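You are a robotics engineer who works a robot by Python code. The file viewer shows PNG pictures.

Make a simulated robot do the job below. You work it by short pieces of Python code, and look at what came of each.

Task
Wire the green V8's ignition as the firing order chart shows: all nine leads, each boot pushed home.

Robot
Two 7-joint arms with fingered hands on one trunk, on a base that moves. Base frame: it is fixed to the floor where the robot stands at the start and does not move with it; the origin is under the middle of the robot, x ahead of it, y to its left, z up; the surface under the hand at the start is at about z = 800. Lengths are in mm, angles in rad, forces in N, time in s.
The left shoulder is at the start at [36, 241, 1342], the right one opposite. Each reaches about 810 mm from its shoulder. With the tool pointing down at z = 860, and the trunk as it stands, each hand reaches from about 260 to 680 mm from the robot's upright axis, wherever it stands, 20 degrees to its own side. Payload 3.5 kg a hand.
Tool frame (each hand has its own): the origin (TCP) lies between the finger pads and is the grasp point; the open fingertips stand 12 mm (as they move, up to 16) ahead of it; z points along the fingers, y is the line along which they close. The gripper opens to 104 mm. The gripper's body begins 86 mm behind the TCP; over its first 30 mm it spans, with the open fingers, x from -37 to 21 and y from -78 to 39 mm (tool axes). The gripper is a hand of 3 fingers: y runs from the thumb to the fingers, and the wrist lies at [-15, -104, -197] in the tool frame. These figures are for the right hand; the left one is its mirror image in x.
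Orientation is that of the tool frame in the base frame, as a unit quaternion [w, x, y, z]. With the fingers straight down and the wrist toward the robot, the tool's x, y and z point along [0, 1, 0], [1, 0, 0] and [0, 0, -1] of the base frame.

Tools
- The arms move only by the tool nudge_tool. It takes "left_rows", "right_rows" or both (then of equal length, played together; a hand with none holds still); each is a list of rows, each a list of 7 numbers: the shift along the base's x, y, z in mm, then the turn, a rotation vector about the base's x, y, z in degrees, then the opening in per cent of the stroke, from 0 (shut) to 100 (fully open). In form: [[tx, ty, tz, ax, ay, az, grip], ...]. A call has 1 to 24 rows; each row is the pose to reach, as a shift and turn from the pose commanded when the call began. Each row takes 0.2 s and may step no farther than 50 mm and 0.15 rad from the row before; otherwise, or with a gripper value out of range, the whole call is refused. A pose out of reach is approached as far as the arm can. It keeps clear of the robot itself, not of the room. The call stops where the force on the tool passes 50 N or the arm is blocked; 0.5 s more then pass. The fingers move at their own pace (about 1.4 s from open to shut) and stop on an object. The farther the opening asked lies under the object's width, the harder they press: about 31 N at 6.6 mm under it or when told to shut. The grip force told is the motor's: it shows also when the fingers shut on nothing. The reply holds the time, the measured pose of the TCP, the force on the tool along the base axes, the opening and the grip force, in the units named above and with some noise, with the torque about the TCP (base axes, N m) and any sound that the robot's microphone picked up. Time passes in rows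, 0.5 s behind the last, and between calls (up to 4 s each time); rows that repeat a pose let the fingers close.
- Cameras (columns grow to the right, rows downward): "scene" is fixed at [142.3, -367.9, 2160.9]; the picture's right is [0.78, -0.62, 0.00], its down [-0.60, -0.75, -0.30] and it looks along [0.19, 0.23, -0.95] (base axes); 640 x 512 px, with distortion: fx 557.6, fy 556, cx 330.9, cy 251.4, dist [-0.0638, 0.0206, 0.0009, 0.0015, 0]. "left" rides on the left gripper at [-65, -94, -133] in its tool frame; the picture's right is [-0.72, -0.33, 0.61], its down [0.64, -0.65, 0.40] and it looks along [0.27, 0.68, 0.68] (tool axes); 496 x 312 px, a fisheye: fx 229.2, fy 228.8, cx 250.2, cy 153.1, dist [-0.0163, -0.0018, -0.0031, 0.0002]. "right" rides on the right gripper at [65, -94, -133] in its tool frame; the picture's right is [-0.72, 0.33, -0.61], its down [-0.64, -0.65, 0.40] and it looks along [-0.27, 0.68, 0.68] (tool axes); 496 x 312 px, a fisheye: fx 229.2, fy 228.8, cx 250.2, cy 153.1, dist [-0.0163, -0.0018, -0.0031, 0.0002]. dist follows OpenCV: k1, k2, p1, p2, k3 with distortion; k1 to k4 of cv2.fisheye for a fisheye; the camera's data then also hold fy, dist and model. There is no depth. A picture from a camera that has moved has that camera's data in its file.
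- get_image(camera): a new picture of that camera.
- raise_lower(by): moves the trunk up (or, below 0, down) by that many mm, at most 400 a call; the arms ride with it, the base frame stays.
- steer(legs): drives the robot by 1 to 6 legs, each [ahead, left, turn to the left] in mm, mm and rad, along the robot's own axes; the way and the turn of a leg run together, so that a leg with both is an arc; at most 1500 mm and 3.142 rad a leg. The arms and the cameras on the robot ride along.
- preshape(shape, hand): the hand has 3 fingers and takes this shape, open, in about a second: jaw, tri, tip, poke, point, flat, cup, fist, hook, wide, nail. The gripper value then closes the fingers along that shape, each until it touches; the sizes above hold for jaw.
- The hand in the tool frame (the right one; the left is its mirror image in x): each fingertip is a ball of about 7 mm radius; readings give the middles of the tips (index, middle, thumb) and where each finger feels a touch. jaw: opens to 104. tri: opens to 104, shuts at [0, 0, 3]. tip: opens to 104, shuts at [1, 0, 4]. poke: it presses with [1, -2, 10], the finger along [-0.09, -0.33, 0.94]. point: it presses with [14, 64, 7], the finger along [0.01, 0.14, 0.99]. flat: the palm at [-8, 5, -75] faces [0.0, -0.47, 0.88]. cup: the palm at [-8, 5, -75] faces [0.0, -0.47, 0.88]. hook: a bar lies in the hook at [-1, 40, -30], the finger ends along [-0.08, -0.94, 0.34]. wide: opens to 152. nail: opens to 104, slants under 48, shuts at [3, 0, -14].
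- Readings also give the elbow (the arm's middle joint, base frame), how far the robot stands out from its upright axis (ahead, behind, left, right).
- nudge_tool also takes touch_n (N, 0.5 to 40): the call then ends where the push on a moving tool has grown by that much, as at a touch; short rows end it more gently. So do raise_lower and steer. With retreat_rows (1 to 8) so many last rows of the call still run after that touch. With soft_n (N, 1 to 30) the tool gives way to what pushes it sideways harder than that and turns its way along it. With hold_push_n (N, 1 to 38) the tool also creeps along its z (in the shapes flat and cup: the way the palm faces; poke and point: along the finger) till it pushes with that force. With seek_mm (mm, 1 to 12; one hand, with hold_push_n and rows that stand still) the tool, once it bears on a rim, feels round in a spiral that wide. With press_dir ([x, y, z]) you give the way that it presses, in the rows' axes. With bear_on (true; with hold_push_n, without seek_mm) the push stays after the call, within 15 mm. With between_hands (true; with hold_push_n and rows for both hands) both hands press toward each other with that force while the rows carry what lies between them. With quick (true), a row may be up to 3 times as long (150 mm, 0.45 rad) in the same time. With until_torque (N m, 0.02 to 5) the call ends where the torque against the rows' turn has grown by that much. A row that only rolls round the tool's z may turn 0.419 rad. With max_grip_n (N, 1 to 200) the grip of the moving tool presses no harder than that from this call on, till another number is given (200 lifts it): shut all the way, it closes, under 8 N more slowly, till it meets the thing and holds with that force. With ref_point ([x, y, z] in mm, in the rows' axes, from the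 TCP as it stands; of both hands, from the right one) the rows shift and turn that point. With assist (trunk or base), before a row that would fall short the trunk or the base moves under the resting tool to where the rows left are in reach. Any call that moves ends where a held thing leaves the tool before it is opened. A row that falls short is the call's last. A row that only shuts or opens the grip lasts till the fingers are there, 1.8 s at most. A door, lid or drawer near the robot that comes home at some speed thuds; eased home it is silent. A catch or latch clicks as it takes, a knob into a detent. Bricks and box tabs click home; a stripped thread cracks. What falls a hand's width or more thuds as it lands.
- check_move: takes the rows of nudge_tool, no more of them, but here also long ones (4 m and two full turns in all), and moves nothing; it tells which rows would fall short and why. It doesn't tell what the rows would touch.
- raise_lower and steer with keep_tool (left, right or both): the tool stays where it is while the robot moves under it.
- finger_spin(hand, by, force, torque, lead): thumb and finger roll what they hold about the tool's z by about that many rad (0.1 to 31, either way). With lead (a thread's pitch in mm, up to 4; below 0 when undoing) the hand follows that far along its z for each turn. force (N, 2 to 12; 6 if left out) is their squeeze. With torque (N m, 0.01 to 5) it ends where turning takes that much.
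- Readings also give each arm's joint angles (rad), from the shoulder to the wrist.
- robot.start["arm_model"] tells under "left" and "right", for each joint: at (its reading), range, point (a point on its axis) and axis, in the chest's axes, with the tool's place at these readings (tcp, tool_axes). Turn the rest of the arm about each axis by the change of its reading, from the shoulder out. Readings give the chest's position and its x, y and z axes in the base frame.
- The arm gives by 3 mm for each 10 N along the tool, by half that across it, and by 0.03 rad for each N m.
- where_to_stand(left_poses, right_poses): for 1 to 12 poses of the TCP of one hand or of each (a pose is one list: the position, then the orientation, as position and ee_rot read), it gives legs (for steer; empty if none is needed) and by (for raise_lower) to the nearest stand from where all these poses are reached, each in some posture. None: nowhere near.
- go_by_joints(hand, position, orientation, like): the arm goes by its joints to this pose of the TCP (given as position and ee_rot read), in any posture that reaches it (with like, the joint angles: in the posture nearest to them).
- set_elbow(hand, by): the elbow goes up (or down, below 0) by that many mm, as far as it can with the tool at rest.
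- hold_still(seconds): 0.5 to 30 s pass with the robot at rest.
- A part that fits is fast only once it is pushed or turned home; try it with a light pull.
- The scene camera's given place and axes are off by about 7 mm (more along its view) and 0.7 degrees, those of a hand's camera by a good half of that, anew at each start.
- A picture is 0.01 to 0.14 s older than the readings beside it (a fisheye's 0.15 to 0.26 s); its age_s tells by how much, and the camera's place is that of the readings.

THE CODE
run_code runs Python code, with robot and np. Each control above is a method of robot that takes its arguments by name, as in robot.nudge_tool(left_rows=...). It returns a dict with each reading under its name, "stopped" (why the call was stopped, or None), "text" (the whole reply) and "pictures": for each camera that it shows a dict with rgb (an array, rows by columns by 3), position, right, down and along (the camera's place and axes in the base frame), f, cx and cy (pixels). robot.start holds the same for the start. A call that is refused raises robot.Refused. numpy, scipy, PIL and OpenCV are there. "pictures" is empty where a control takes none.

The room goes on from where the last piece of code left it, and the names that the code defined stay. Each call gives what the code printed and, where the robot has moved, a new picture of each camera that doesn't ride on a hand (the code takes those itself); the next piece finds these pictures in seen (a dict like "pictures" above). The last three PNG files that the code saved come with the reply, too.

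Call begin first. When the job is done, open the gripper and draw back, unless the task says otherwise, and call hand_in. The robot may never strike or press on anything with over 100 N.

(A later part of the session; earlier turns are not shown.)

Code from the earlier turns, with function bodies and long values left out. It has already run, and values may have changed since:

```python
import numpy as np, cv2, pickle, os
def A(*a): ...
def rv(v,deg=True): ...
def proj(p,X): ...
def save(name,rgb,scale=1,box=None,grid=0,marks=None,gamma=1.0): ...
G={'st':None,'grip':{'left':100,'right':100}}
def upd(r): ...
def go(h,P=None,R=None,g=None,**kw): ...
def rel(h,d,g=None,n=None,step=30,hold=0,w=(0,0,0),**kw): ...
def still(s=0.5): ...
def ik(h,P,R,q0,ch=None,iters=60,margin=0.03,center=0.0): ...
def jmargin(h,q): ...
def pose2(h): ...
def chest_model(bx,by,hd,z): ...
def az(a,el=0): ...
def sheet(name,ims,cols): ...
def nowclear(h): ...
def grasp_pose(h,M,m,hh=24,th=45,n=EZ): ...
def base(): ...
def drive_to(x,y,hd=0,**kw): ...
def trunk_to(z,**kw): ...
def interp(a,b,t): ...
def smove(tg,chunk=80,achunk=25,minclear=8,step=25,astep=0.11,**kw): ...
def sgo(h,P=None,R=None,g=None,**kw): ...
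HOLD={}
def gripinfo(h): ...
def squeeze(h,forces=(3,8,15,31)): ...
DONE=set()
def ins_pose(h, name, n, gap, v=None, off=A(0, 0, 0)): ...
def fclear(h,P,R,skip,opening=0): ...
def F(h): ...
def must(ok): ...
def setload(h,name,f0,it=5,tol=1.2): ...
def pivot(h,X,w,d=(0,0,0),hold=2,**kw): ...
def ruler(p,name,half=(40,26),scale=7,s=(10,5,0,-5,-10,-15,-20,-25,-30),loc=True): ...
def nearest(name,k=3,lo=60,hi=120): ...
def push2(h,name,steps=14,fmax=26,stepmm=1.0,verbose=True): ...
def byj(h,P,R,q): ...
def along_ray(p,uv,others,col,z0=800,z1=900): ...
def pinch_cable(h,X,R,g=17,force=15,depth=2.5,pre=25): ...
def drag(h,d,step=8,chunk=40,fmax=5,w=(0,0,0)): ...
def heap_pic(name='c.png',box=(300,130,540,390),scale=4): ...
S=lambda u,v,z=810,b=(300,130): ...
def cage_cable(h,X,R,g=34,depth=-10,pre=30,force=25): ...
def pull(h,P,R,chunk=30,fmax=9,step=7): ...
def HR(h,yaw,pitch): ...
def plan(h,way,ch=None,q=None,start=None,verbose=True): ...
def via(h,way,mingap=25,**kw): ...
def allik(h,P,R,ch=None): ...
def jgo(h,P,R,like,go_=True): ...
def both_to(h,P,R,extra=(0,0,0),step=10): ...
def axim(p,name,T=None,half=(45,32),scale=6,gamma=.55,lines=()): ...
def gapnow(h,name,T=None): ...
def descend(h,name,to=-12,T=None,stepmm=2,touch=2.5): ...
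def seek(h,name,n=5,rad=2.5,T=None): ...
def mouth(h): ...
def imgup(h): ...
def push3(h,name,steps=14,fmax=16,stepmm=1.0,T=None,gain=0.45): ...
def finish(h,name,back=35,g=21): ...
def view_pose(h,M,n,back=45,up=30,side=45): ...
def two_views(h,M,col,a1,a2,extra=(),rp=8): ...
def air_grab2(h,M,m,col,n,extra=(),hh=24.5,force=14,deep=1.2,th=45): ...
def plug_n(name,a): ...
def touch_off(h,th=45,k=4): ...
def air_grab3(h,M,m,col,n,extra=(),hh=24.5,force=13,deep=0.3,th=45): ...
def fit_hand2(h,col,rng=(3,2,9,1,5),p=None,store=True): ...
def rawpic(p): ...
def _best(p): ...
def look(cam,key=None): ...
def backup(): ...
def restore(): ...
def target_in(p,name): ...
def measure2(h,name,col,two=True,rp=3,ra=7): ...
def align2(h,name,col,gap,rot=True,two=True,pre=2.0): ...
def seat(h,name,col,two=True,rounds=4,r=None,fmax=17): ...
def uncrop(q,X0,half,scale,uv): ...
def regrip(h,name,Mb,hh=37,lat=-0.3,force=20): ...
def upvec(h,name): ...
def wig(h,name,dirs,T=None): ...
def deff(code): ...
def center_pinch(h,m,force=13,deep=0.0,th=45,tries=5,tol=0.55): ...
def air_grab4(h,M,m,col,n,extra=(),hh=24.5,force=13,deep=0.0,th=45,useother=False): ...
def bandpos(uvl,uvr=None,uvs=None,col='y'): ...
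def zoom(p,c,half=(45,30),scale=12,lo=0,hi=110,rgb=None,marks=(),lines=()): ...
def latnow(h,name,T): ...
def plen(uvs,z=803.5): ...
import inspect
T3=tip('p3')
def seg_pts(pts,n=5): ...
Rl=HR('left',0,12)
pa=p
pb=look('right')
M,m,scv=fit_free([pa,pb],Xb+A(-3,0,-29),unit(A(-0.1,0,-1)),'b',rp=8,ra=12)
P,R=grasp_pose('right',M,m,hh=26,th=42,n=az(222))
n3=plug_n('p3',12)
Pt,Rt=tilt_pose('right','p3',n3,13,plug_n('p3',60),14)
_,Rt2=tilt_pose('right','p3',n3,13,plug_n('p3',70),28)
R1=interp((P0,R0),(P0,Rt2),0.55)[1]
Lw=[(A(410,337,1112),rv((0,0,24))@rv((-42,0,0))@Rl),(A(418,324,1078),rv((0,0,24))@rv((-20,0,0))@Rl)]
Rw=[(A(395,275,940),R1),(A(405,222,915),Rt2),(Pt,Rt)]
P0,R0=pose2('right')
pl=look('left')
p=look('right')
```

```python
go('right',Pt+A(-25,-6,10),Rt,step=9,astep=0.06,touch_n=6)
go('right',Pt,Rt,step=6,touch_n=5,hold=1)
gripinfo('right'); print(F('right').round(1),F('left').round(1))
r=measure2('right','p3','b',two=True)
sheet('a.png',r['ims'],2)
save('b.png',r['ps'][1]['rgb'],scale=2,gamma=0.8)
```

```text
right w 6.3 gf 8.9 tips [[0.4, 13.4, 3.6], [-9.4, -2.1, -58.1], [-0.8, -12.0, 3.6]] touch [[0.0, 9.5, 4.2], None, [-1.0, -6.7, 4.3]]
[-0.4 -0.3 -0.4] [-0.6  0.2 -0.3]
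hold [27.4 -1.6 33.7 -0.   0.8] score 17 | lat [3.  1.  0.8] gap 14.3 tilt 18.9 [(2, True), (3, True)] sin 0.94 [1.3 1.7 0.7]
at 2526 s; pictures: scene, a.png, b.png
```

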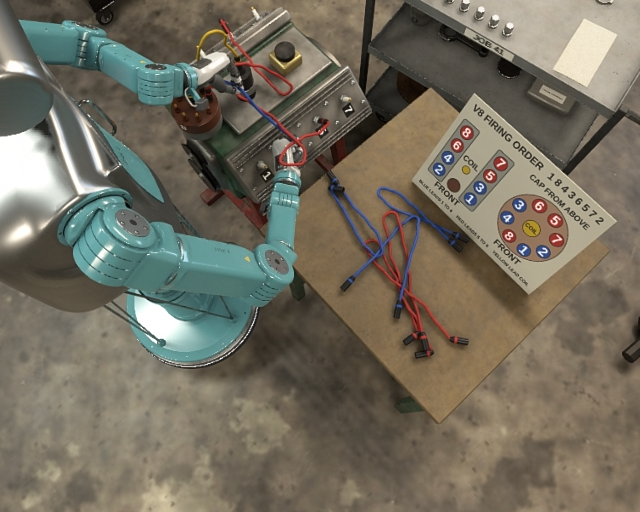

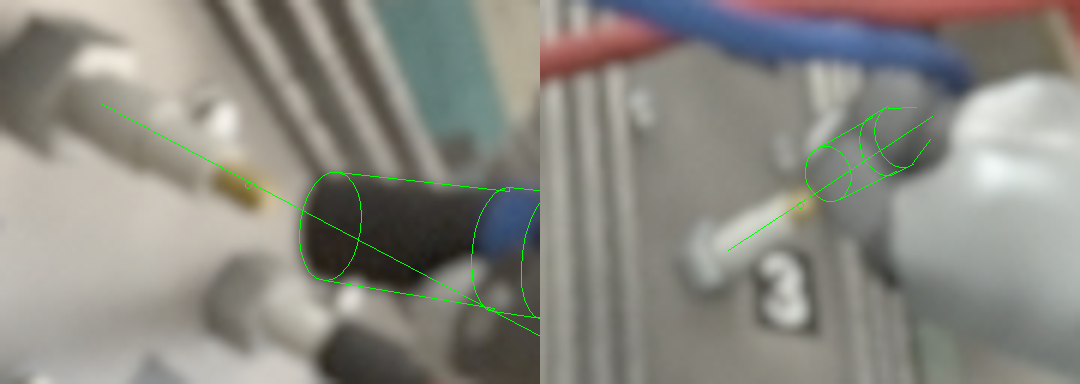

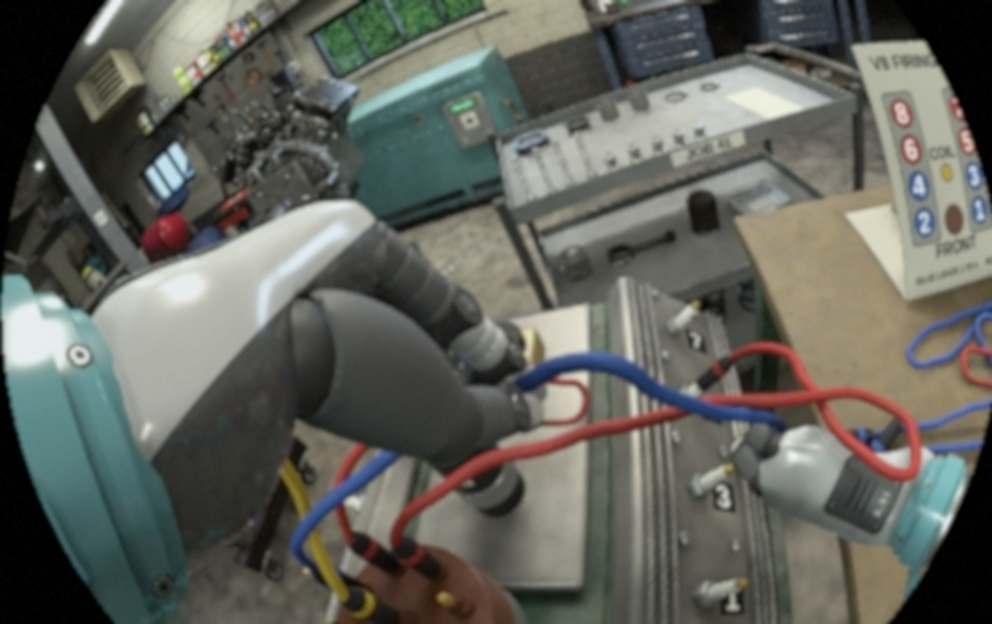

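```python
T=r['T']; print(T-T3)
put_over('right','p3',T,10,rot=0.65)
gripinfo('right')
look2('right','p3',T,'b',lo=10,hi=150,oth=False)
print(HOLD['right'])
```

```text
[ 3.05  0.21 -1.55]
turn [8.4 6.8 6.2] shift [-0.7  2.8 -3.4]
right w 6.3 gf 8.6 tips [[0.4, 13.4, 3.6], [-9.4, -2.1, -58.1], [-0.8, -12.0, 3.6]] touch [[-0.3, 8.5, 3.9], None, [-1.6, -8.0, 4.2]]
right in hand: hh,off,theta,y,yaw [27.13 -1.69 35.03  0.32 -4.1 ] score 30.5 touch [[-0.7, 9.8, 3.8], None, [-0.8, -7.5, 3.6]] 
lat [-0.7 -1.4 -1.3] gap 10.9 tilt 9.8 [ 0.06 -0.12 -0.11]
[27.13 -1.69 35.03  0.32 -4.1 ]
at 2528 s; pictures: scene, a.png
```

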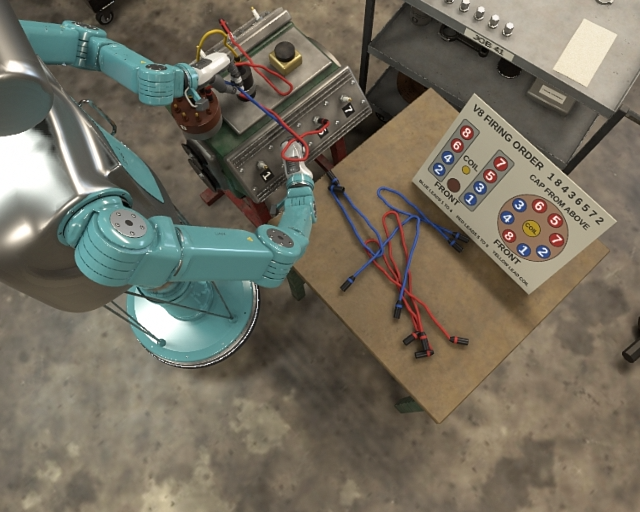

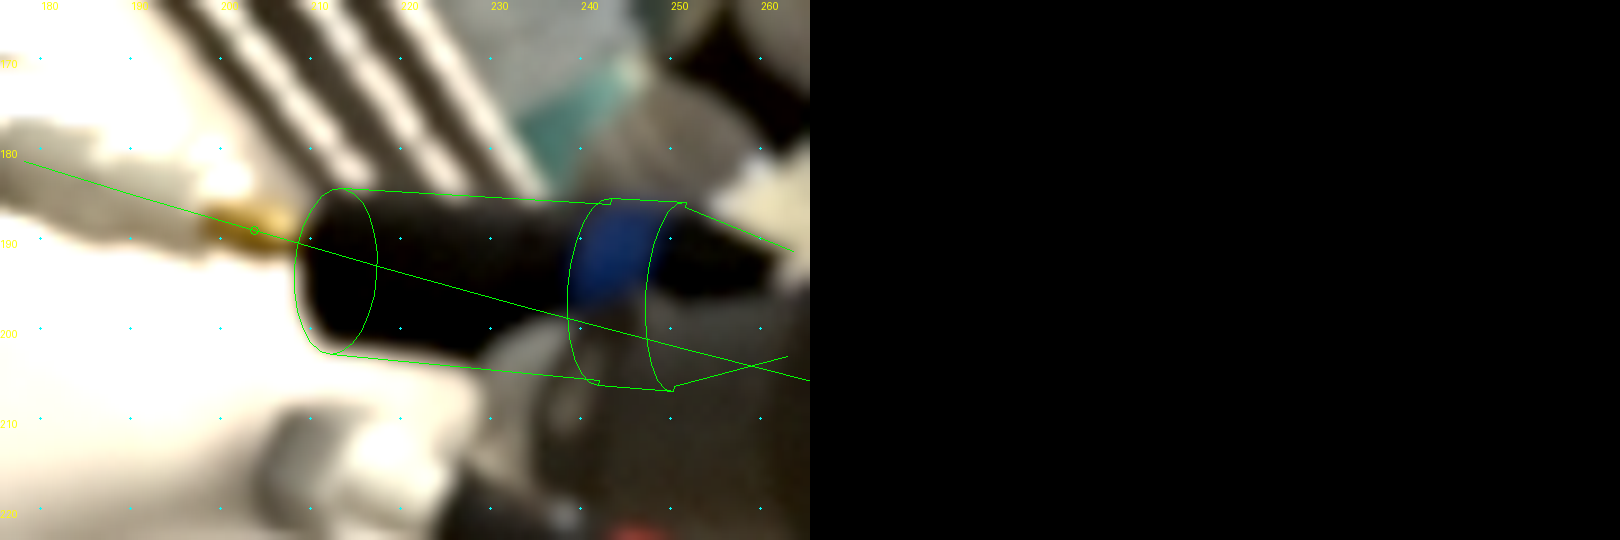

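```python
put_over('right','p3',T,7,rot=0.4)
descend('right','p3',to=-2,T=T)
look2('right','p3',T,'b',lo=10,hi=170,oth=False)
put_over('right','p3',T,gapnow('right','p3',T),rot=1.0)
descend('right','p3',to=-12,T=T)
gripinfo('right'); print(F('right').round(1))
look2('right','p3',T,'b',lo=10,hi=170,oth=False)
```

```text
turn [3.7 1.1 0.8] shift [ 0.5  4.1 -1.4]
  gap 4.5 F 0.1 [-1.7  2.4  2.5]
  gap 2.4 F 0.0 [-1.5  2.5  2.6]
  gap 0.8 F 0.2 [-1.3  1.8  1.8]
  gap -0.0 F 0.3 [-1.3  1.8  1.9]
  gap -2.4 F 0.7 [-0.9  1.   1. ]
descend ends at gap -3.0
right in hand: hh,off,theta,y,yaw [26.7  -2.4  32.24  0.27 -7.73] score 30.1 touch [[-0.6, 8.6, 4.3], None, [-1.5, -6.8, 4.2]] 
lat [-1.2  1.   1. ] gap -2.1 tilt 10.3 [ 0.07 -0.13 -0.11]
turn [9.5 3.1 2.5] shift [ 1.2 -1.  -1. ]
  gap -4.0 F 2.5 [-2.7  2.9  3. ]
descend ends at gap -4.0
right w 6.2 gf 9.1 tips [[0.4, 13.4, 3.6], [-9.4, -2.1, -58.1], [-3.6, -11.8, 2.8]] touch [[-0.7, 8.6, 3.7], None, [-2.1, -7.0, 4.3]]
[-2.6  1.1  4.8]
right in hand: hh,off,theta,y,yaw [ 25.96  -2.37  36.2    0.28 -11.72] score 28.8 touch [[-1.2, 9.1, 4.0], None, [-2.1, -7.3, 4.1]] 
lat [-0.8 -0.2 -0.1] gap -3.3 tilt 7.6 [-0.06 -0.09 -0.07]
at 2539 s; pictures: scene, a.png
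```

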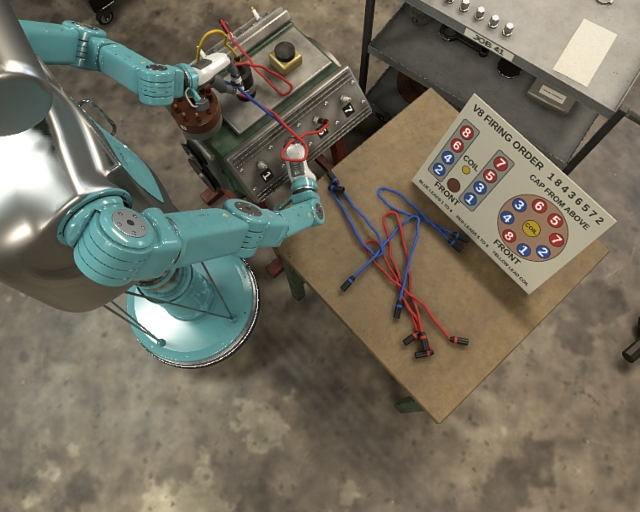

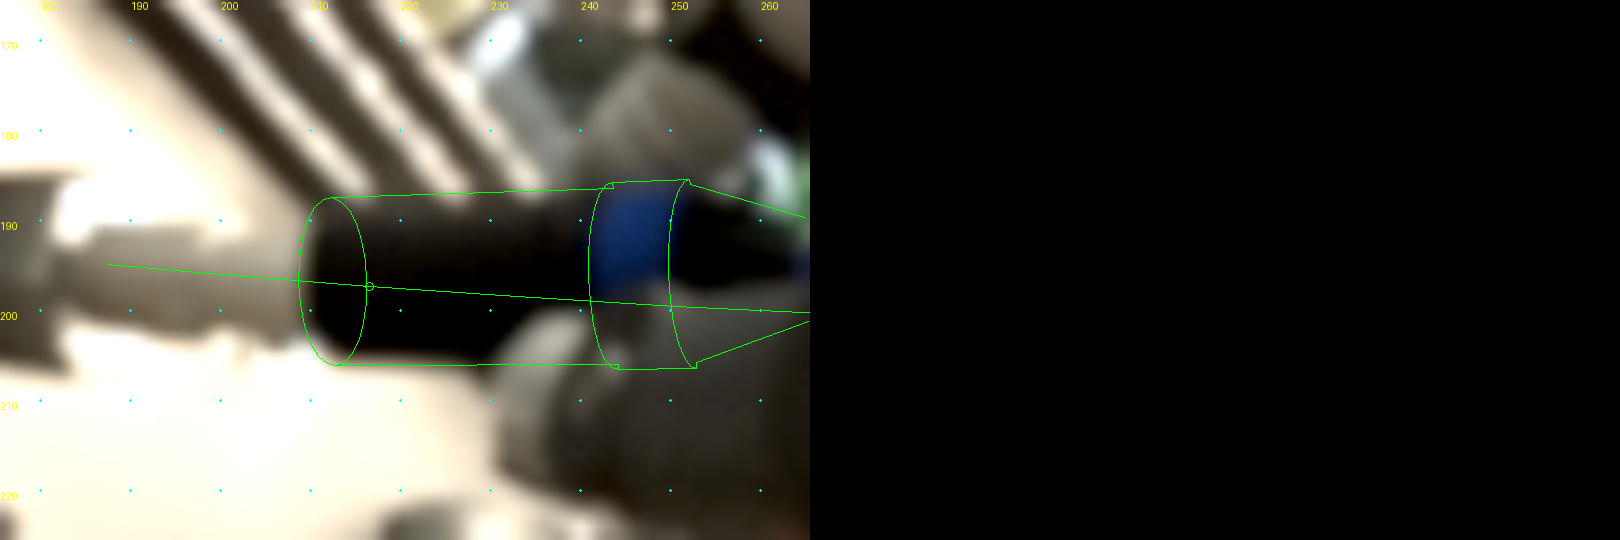

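```python
print(F('left').round(1))
rel('left',(0,0,0),g=70,hold=4,max_grip_n=200)
print(F('right').round(1)); gripinfo('right')
Pl_,Rl_=pose2('left'); go('left',Pl_-Rl_[:,2]*45,None,step=15)
print(F('right').round(1),F('left').round(1))
look2('right','p3',T,'b',lo=10,hi=170,oth=False)
pl=look('left'); save('b.png',pl['rgb'],scale=2,gamma=0.8)
```

```text
[ 1.  -1.3 -4.7]
[-1.   0.6  0.4]
right w 6.2 gf 9.0 tips [[0.4, 13.4, 3.6], [-9.4, -2.1, -58.1], [-2.8, -11.9, 4.8]] touch [[-0.1, 8.5, 3.7], None, [-2.8, -6.8, 4.4]]
[0.1 0.1 0.2] [ 0.  -0.4  0. ]
right in hand: hh,off,theta,y,yaw [ 26.44  -2.41  33.59   0.3  -10.22] score 28.4 touch [[-0.2, 8.7, 3.8], None, [-1.8, -6.3, 4.6]] 
lat [-0.5  0.2  0.2] gap -4.0 tilt 5.5 [-0.01 -0.07 -0.06]
at 2543 s; pictures: scene, a.png, b.png
```

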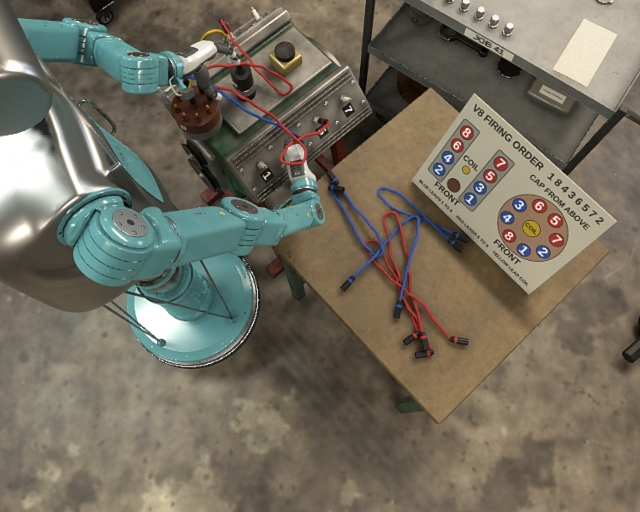

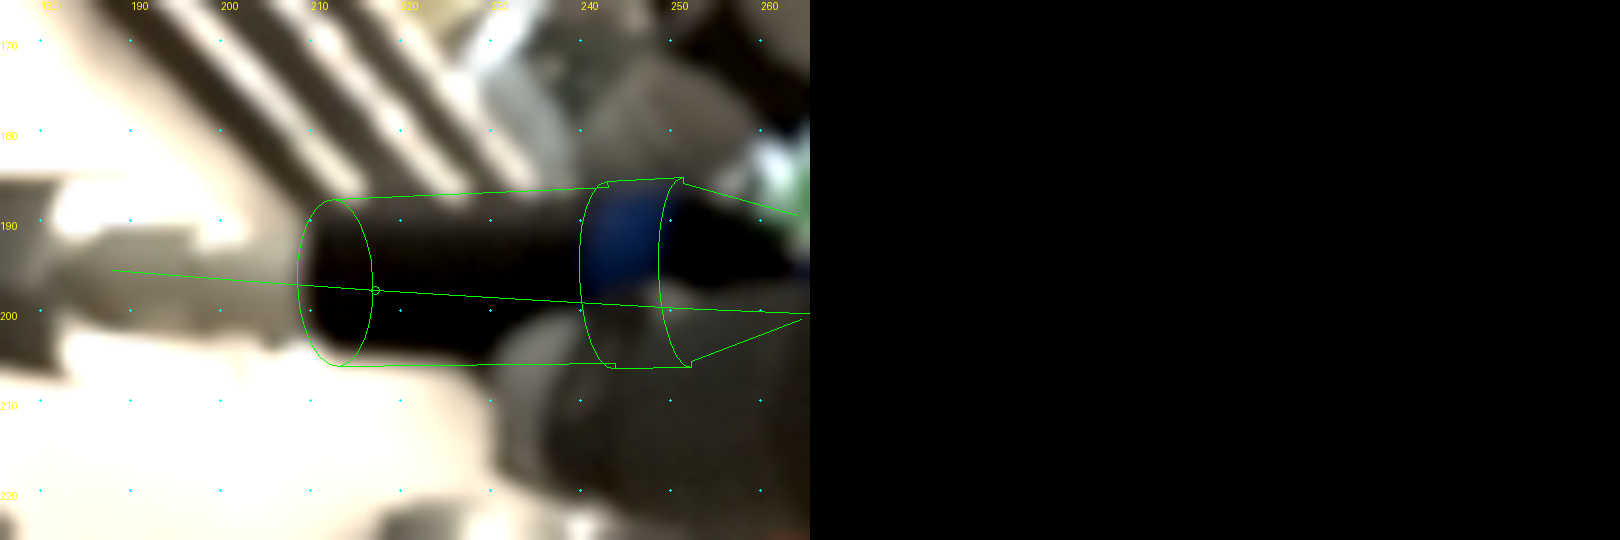

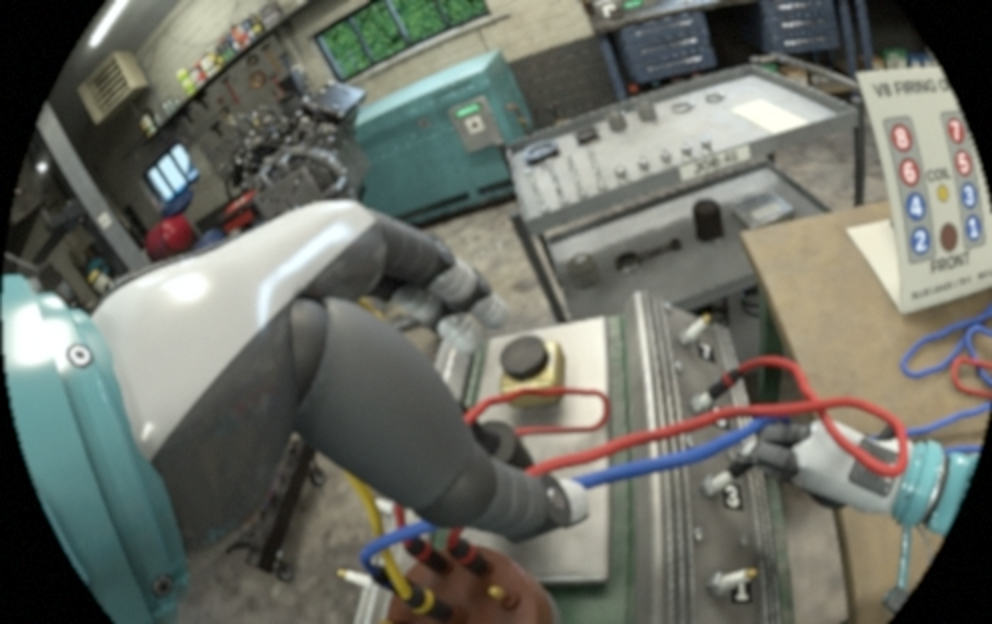

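```python
print(nowclear('right'),np.min(jmargin('right',A(G['st']['right_joint angles']))),G['st']['right_joint angles'])
put_over('right','p3',T,-3,rot=1.0)
print(nowclear('right'))
descend('right','p3',to=-12,T=T)
gripinfo('right'); print(F('right').round(1))
look2('right','p3',T,'b',lo=10,hi=170,oth=False)
print(nowclear('right'),G['st']['right_joint angles'])
```

```text
{'upper': 314, 'fore': 69, 'wrist': 64, 'cam': 43, 'palm': 74} 0.15509 [0.689, 0.073, -1.868, 0.19, 0.784, 1.103, 0.262]
turn [ 5.4 -0.3 -0.7] shift [ 0.6 -0.9  0.5]
{'upper': 314, 'fore': 69, 'wrist': 64, 'cam': 43, 'palm': 75}
  gap -3.7 F 0.3 [ 0.2 -0.7 -0.7]
  gap -4.9 F 1.5 [-0.1 -1.2 -1.2]
  gap -5.4 F 1.3 [ 0.3 -1.  -1. ]
  gap -6.2 F 1.4 [ 0.8 -0.6 -0.6]
  gap -8.2 F 3.4 [ 0.1 -0.4 -0.4]
descend ends at gap -8.2
right w 7.4 gf 8.6 tips [[-0.2, 11.9, 4.1], [-9.4, -2.1, -58.1], [-5.2, -12.3, 3.0]] touch [[-1.1, 8.6, 4.5], None, [-2.5, -7.3, 4.1]]
[ 0.2 -2.8  2. ]
right in hand: hh,off,theta,y,yaw [ 26.31  -3.89  30.69   0.23 -13.36] score 29.3 touch [[-1.0, 8.7, 4.2], None, [-2.5, -6.6, 3.5]] 
lat [-0.4  0.2  0.2] gap -7.8 tilt 8.7 [ 0.03 -0.11 -0.1 ]
{'upper': 312, 'fore': 65, 'wrist': 61, 'cam': 40, 'palm': 71} [0.668, 0.059, -1.728, 0.169, 0.648, 1.105, 0.272]
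at 2552 s; pictures: scene, a.png
```

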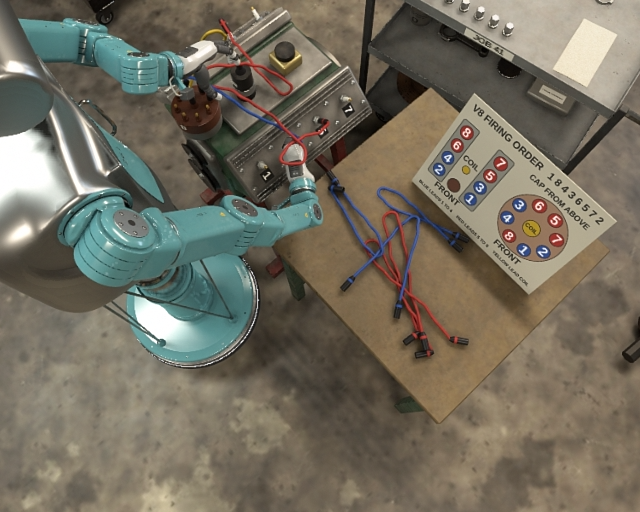

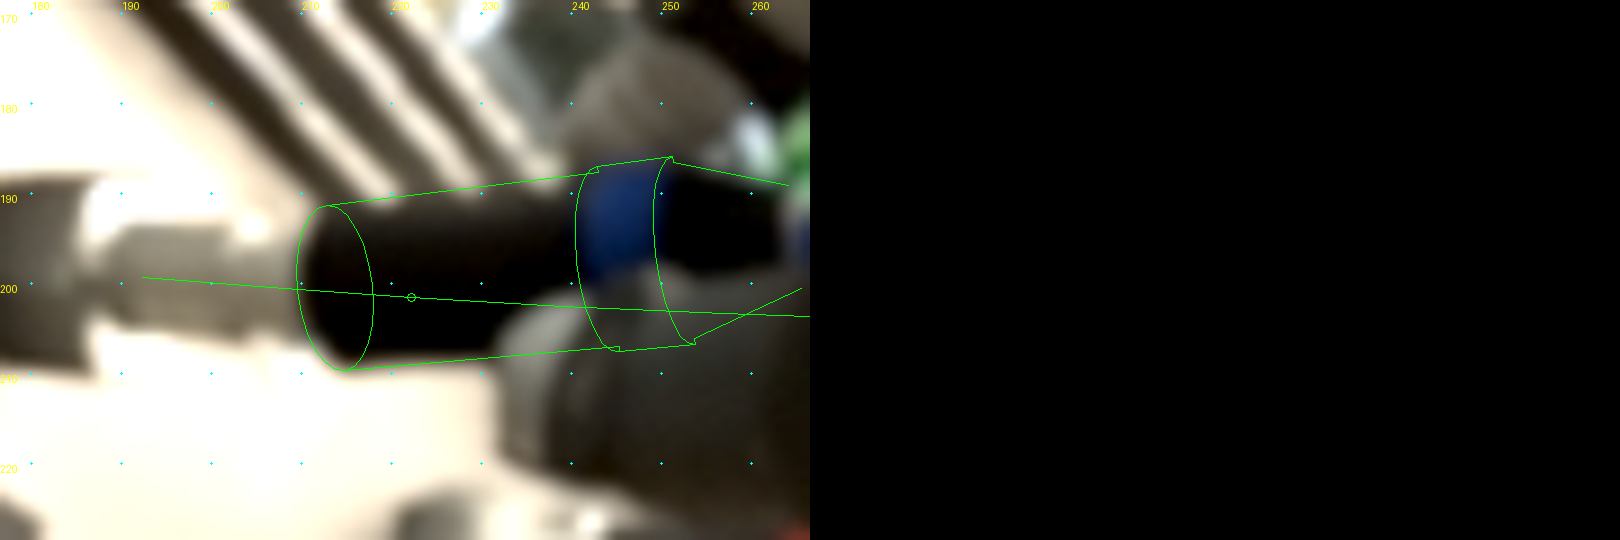

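```python
P0,R0=pose2('right')
r_=upd(robot.raise_lower(by=-35,keep_tool='right')); print(r_['stopped'],pose2('right')[0]-P0,F('right').round(1),G['st']['right_joint angles'])
gripinfo('right')
rel('right',plug_n('p3',90)*-3.0,hold=2,n=2); print(F('right').round(1)); gripinfo('right')
look2('right','p3',T,'b',lo=10,hi=170,oth=False)
```

```text
None [-0.05  0.6   0.25] [ 1.2 -3.1  0.6] [0.7, 0.152, -1.798, 0.372, 0.754, 1.03, 0.19]
right w 7.4 gf 8.8 tips [[-0.2, 11.9, 4.1], [-9.4, -2.1, -58.1], [-5.2, -12.3, 3.0]] touch [[-0.7, 9.0, 4.0], None, [-2.8, -7.0, 4.2]]
[ 1.2 -2.   3.5]
right w 7.5 gf 8.9 tips [[0.1, 12.7, 5.0], [-9.4, -2.1, -58.1], [-4.4, -11.6, 3.3]] touch [[-1.0, 8.6, 3.9], None, [-3.0, -7.3, 2.6]]
right in hand: hh,off,theta,y,yaw [ 26.14  -3.43  30.05   0.23 -11.24] score 28.1 touch [[-0.6, 8.5, 4.4], None, [-3.1, -6.8, 3.1]] 
lat [-0.1 -0.5 -0.5] gap -7.9 tilt 7.0 [ 0.05 -0.08 -0.08]
at 2555 s; pictures: scene, a.png
```

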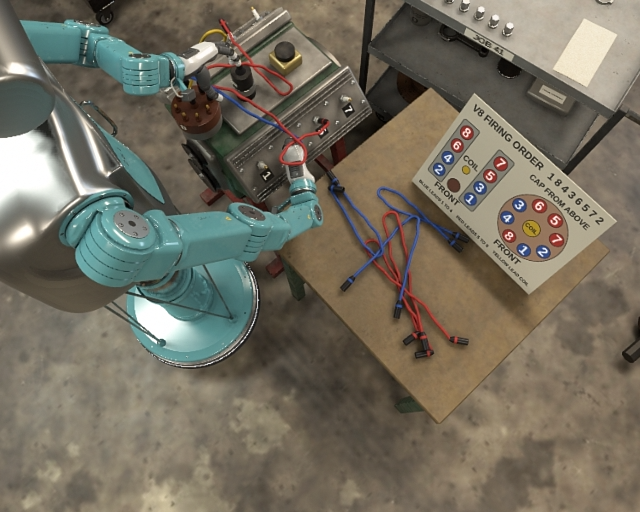

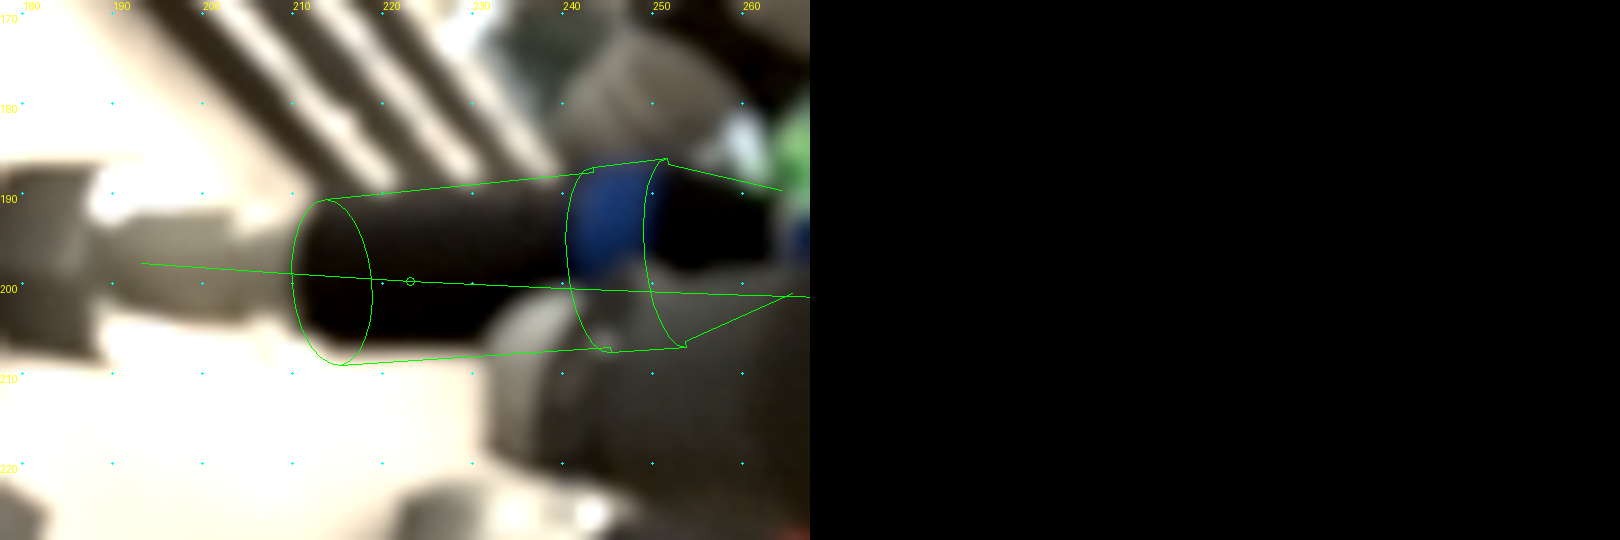

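```python
rel('right',plug_n('p3',90)*-1.8,hold=2,n=2); print(F('right').round(1))
push3('right','p3',steps=6,fmax=6.5,T=T)
look2('right','p3',T,'b',lo=10,hi=170,oth=False)
```

```text
[ 0.7 -0.9  3.4]
 1 gap -8.6 [-0.2  0.1  0.1] F 3.8 [0.9 1.  1. ]  7.5 [-4.4, -11.6, 3.3]
 2 gap -8.6 [0.4 0.1 0.1] F 4.8 [0.8 0.6 0.5]  7.5 [-4.4, -11.6, 3.3]
 3 gap -9.2 [0.6 0.7 0.7] F 5.9 [-0.2  0.4  0.4]  7.9 [-4.4, -11.6, 3.3]
 4 gap -10.3 [0.7 0.6 0.6] F 6.2 [0.2 0.5 0.5]  7.9 [-4.4, -11.6, 3.3]
 5 gap -10.3 [0.7 0.6 0.6] F 6.7 [ 0.1 -0.2 -0.2]  7.9 [-4.4, -11.6, 3.3]
right in hand: hh,off,theta,y,yaw [ 25.32  -3.37  33.68   0.22 -11.19] score 28.5 touch [[0.7, 9.4, 3.3], None, [-3.0, -7.1, 3.1]] 
lat [-1.2 -0.3 -0.2] gap -9.8 tilt 5.7 [-0.01 -0.07 -0.07]
at 2561 s; pictures: scene, a.png
```

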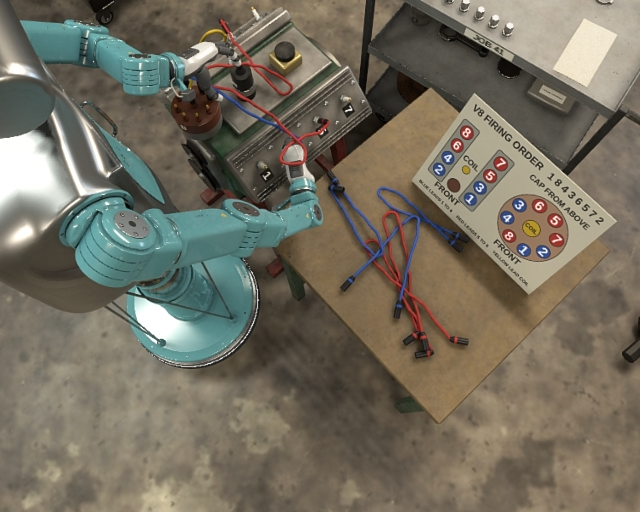

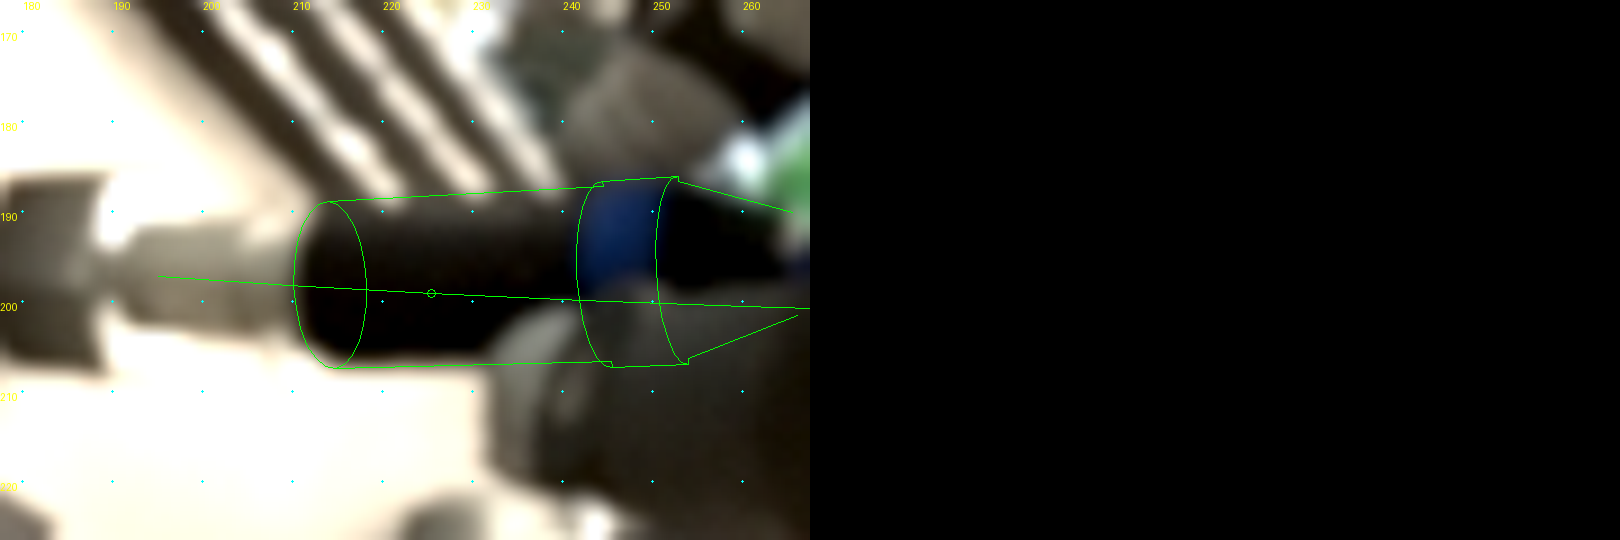

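```python
push3('right','p3',steps=3,fmax=8,T=T)
regrip2('right','p3','b',T,plug_n('p3',16))
print(G['st']['right_joint angles'],nowclear('right'))
```

```text
1 gap -9.7 [-0.8 -0.2 -0.2] F 6.0 [ 0.2 -0.4 -0.4]  7.9 [-4.4, -11.6, 3.3]
 2 gap -10.2 [0.7 0.1 0.1] F 7.0 [-0.6 -0.1 -0.1]  7.9 [-4.4, -11.6, 3.3]
 3 gap -9.7 [ 1.  -0.5 -0.6] F 8.5 [0. 0. 0.]  8.0 [-5.3, -12.3, 2.6]
free boot: gap -9.3 lat [-1.  -0.7 -0.6] tilt 8.1 [-0.17  0.27 -0.41]
open [-0.3  2.  -1.4]
6 right w 9.3 gf 6.6 tips [[-0.3, 15.8, 3.8], [-9.2, -2.9, -52.9], [0.6, -9.9, 3.3]] touch [[2.2, 11.5, 5.2], None, [1.2, -4.0, 3.9]]
20 right w 8.2 gf 9.0 tips [[0.1, 14.9, 4.8], [-8.8, -2.0, -58.6], [-0.3, -9.0, 2.9]] touch [[1.4, 10.9, 4.5], None, [1.6, -3.9, 3.8]]
(-0.1832423378819657, array([0.43, 0.68, 0.65]))
[0.726, 0.368, -1.766, 0.904, 1.136, 0.724, -0.386] {'upper': 321, 'fore': 85, 'wrist': 75, 'cam': 49, 'palm': 74}
at 2574 s; pictures: scene
```

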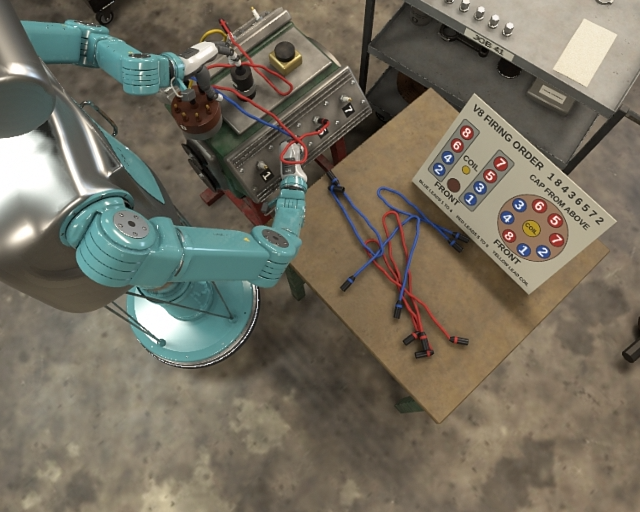

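```python
rel('right',(0,0,0),g=0,hold=4,max_grip_n=20); gripinfo('right'); print(F('right').round(1), touch_off('right',44) if False else '')
look2('right','p3',T,'b',fit=False,lo=10,hi=170,oth=False)
print(HOLD['right']); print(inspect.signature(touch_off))
```

```text
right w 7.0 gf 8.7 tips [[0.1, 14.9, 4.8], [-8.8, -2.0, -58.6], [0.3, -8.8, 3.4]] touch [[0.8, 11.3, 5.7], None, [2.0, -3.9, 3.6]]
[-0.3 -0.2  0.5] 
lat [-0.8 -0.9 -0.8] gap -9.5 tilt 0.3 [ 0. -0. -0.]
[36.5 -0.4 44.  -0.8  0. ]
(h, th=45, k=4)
at 2575 s; pictures: scene, a.png
```

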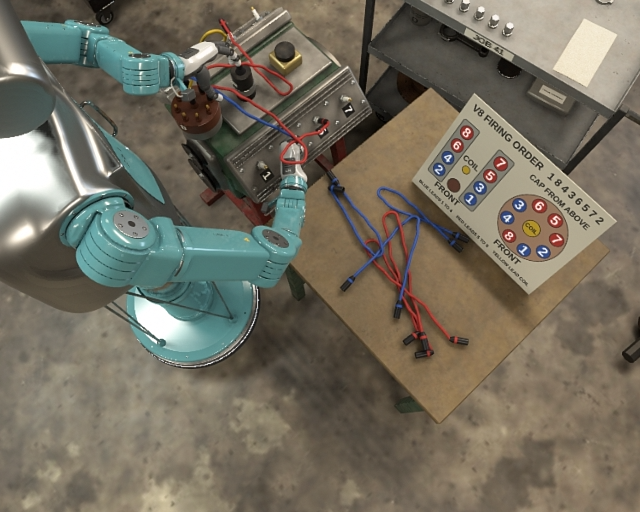

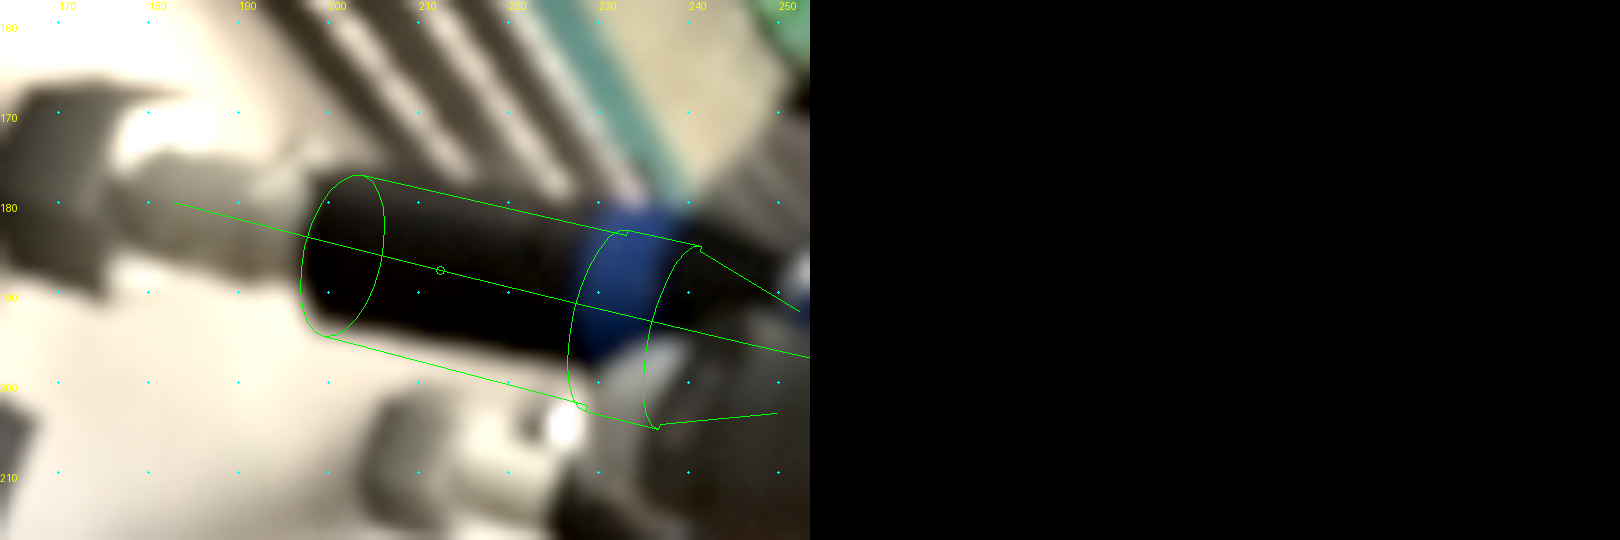

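```python
print(touch_off('right',44))
n_=plug_n('p3',16)
rel('right',(0,0,0),g=19,hold=3,max_grip_n=200)
rel('right',-n_*1.3,hold=2,n=2)
squeeze('right',(6,20)); print(touch_off('right',44),F('right').round(1))
```

```text
(0.27799294936566027, 14.825)
6 right w 9.2 gf 5.8 tips [[0.2, 16.1, 3.0], [-8.9, -2.9, -53.7], [-0.2, -10.2, 3.4]] touch [[0.5, 11.6, 4.1], None, [0.9, -3.8, 5.0]]
20 right w 8.7 gf 19.7 tips [[0.3, 15.1, 3.2], [-8.8, -2.2, -56.7], [-0.3, -9.6, 2.5]] touch [[0.3, 11.3, 4.1], None, [1.8, -5.2, 5.0]]
(-0.05377615467047894, 16.299999999999997) [-0.8 -1.6  3.3]
at 2583 s; pictures: scene
```

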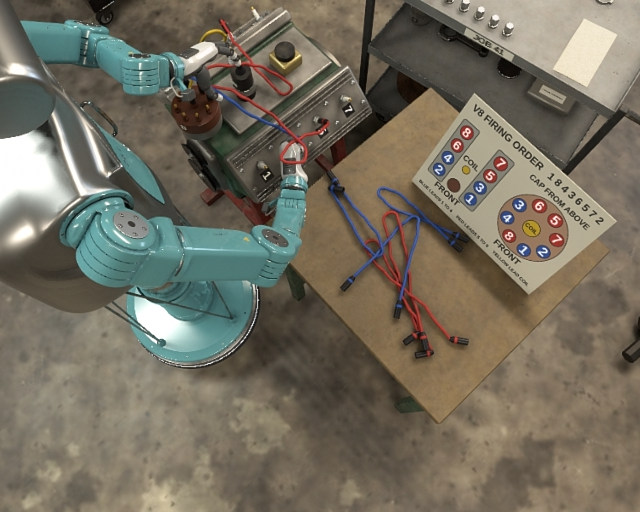

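```python
rel('right',plug_n('p3',100)*-1.5,hold=2,n=2); print(F('right').round(1))
ok=drive_home('right','p3',T); print(ok)
look2('right','p3',T,'b',fit=False,lo=10,hi=170,oth=False)
```

```text
[-0.2  0.4  1.6]
  gap -8.6 F 3.0 [-1.1  1.3  1.4]  gf 20
  gap -8.4 F 4.8 [-0.5  1.3  1.4]  gf 20
  gap -8.9 F 6.3 [-0.5  1.1  1.1]  gf 20
  gap -9.6 F 9.2 [-0.1  1.2  1.3]  gf 20
  gap -9.9 F 9.4 [-0.5  1.4  1.5]  gf 20
  gap -10.1 F 11.4 [-0.7  1.3  1.4]  gf 20
  gap -10.8 F 13.9 [-0.5  1.5  1.5]  gf 20
  gap -11.4 F 14.4 [-1.6  1.6  1.7]  gf 20
  gap -11.8 F 16.2 [-1.7  1.7  1.8]  gf 20
  gap -15.4 F 13.2 [-0.5  2.   2. ] snap gf 20
True
lat [ 1.3 -2.  -2.1] gap -15.4 tilt 0.8 [0.01 0.   0.  ]
at 2594 s; pictures: scene, a.png
```

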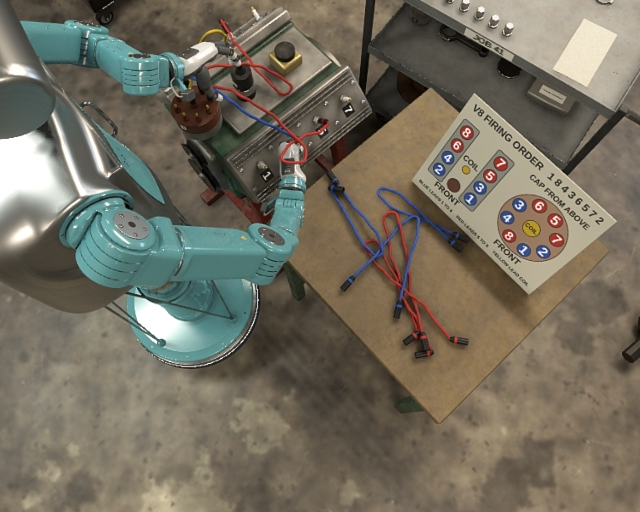

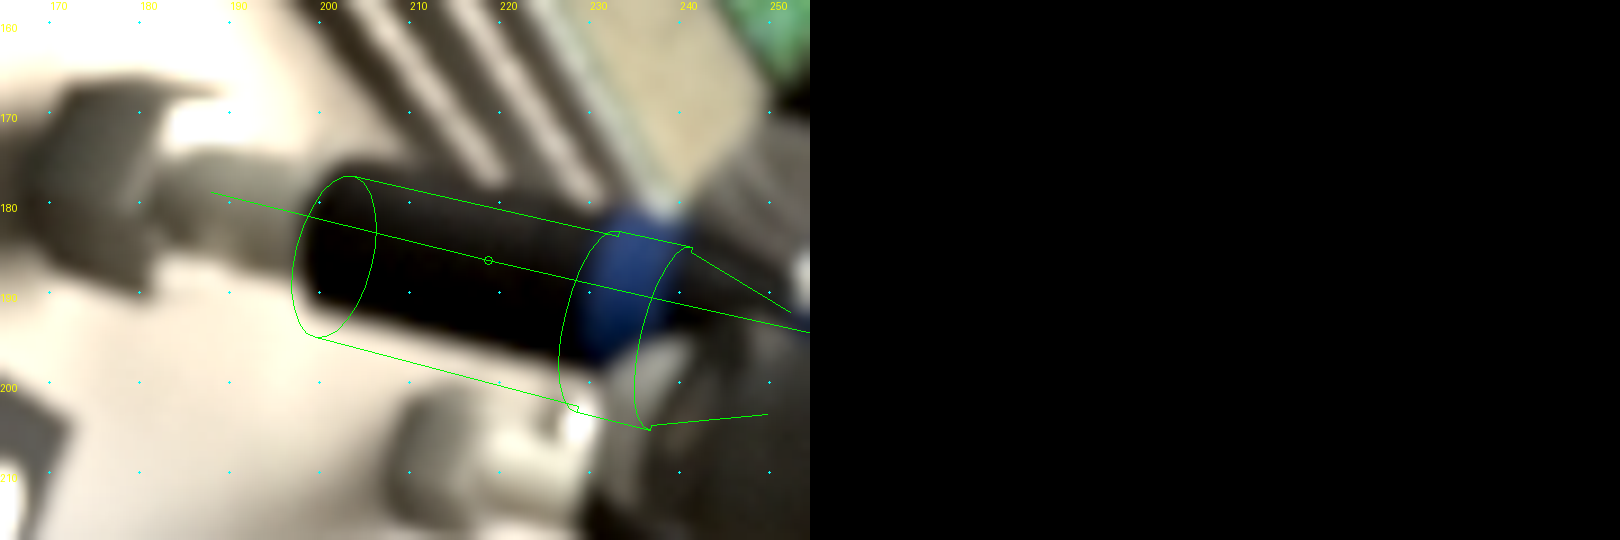

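```python
finish2('right','p3',back=45,g=24)
still(0.6); p=look('right'); sc=look('scene')
sheet('a.png',[ruler(p,'p3',loc=False),ruler(p,'p5',loc=False)],2)
save('c.png',p['rgb'],scale=2,gamma=0.8); print(DONE)
```

```text
home push 17.0
pull -1.4 
pull -2.2 
released None [0.4 1.5 0.2]
{'c5', 'c6', 'c0', 'p5', 'c3', 'p3', 'p6', 'coil'}
at 2607 s; pictures: scene, a.png, c.png
```

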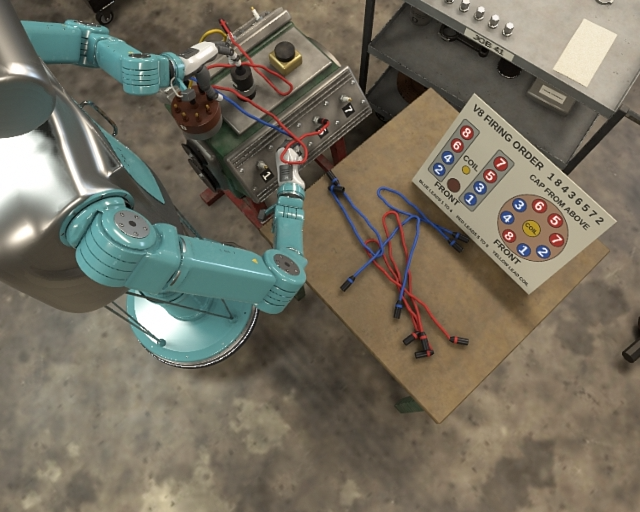

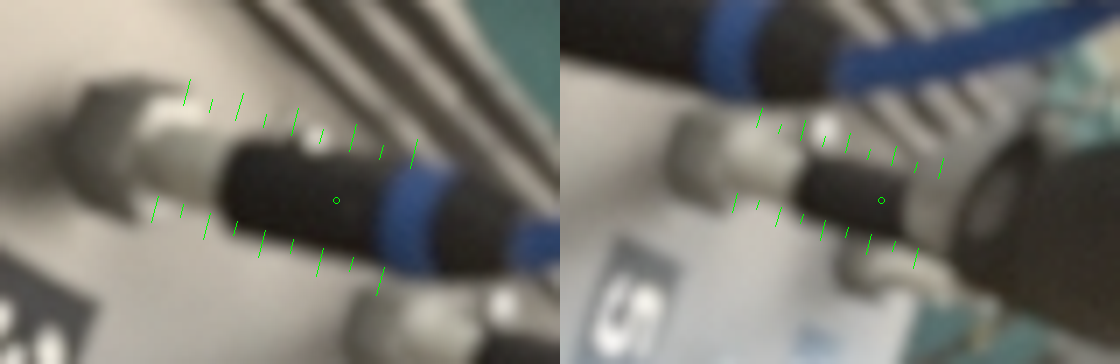

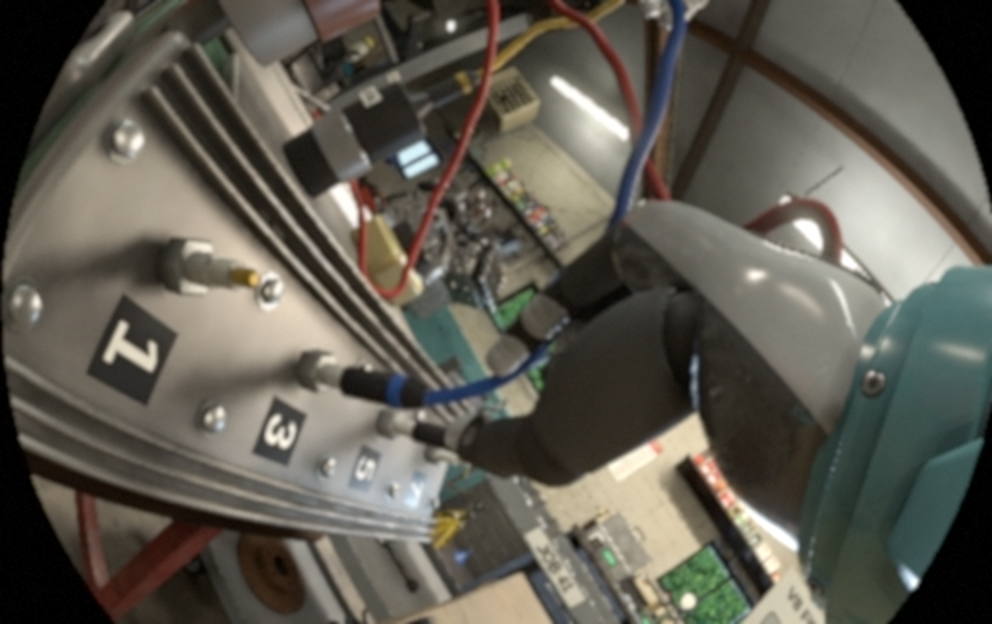

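```python
rel('right',(0,0,0),g=80,hold=4); print(F('right').round(1))
P0,R0=pose2('right'); print(P0,R0.round(2))
r_=go('right',P0-R0[:,2]*40+A(-25,0,0),None,step=8,touch_n=4); print(F('right').round(1))
still(0.5); p=look('right'); save('c.png',p['rgb'],scale=2,gamma=0.8)
sc=look('scene'); save('a.png',sc['rgb'],scale=4,box=(170,60,390,240),gamma=0.8)
```

```text
[-0.3  0.1 -0.4]
[473.71 195.51 894.86] [[-0.72  0.28  0.63]
 [ 0.61  0.69  0.39]
 [-0.33  0.67 -0.67]]
[-0.1 -0.1  0.7]
at 2612 s; pictures: scene, c.png, a.png
```

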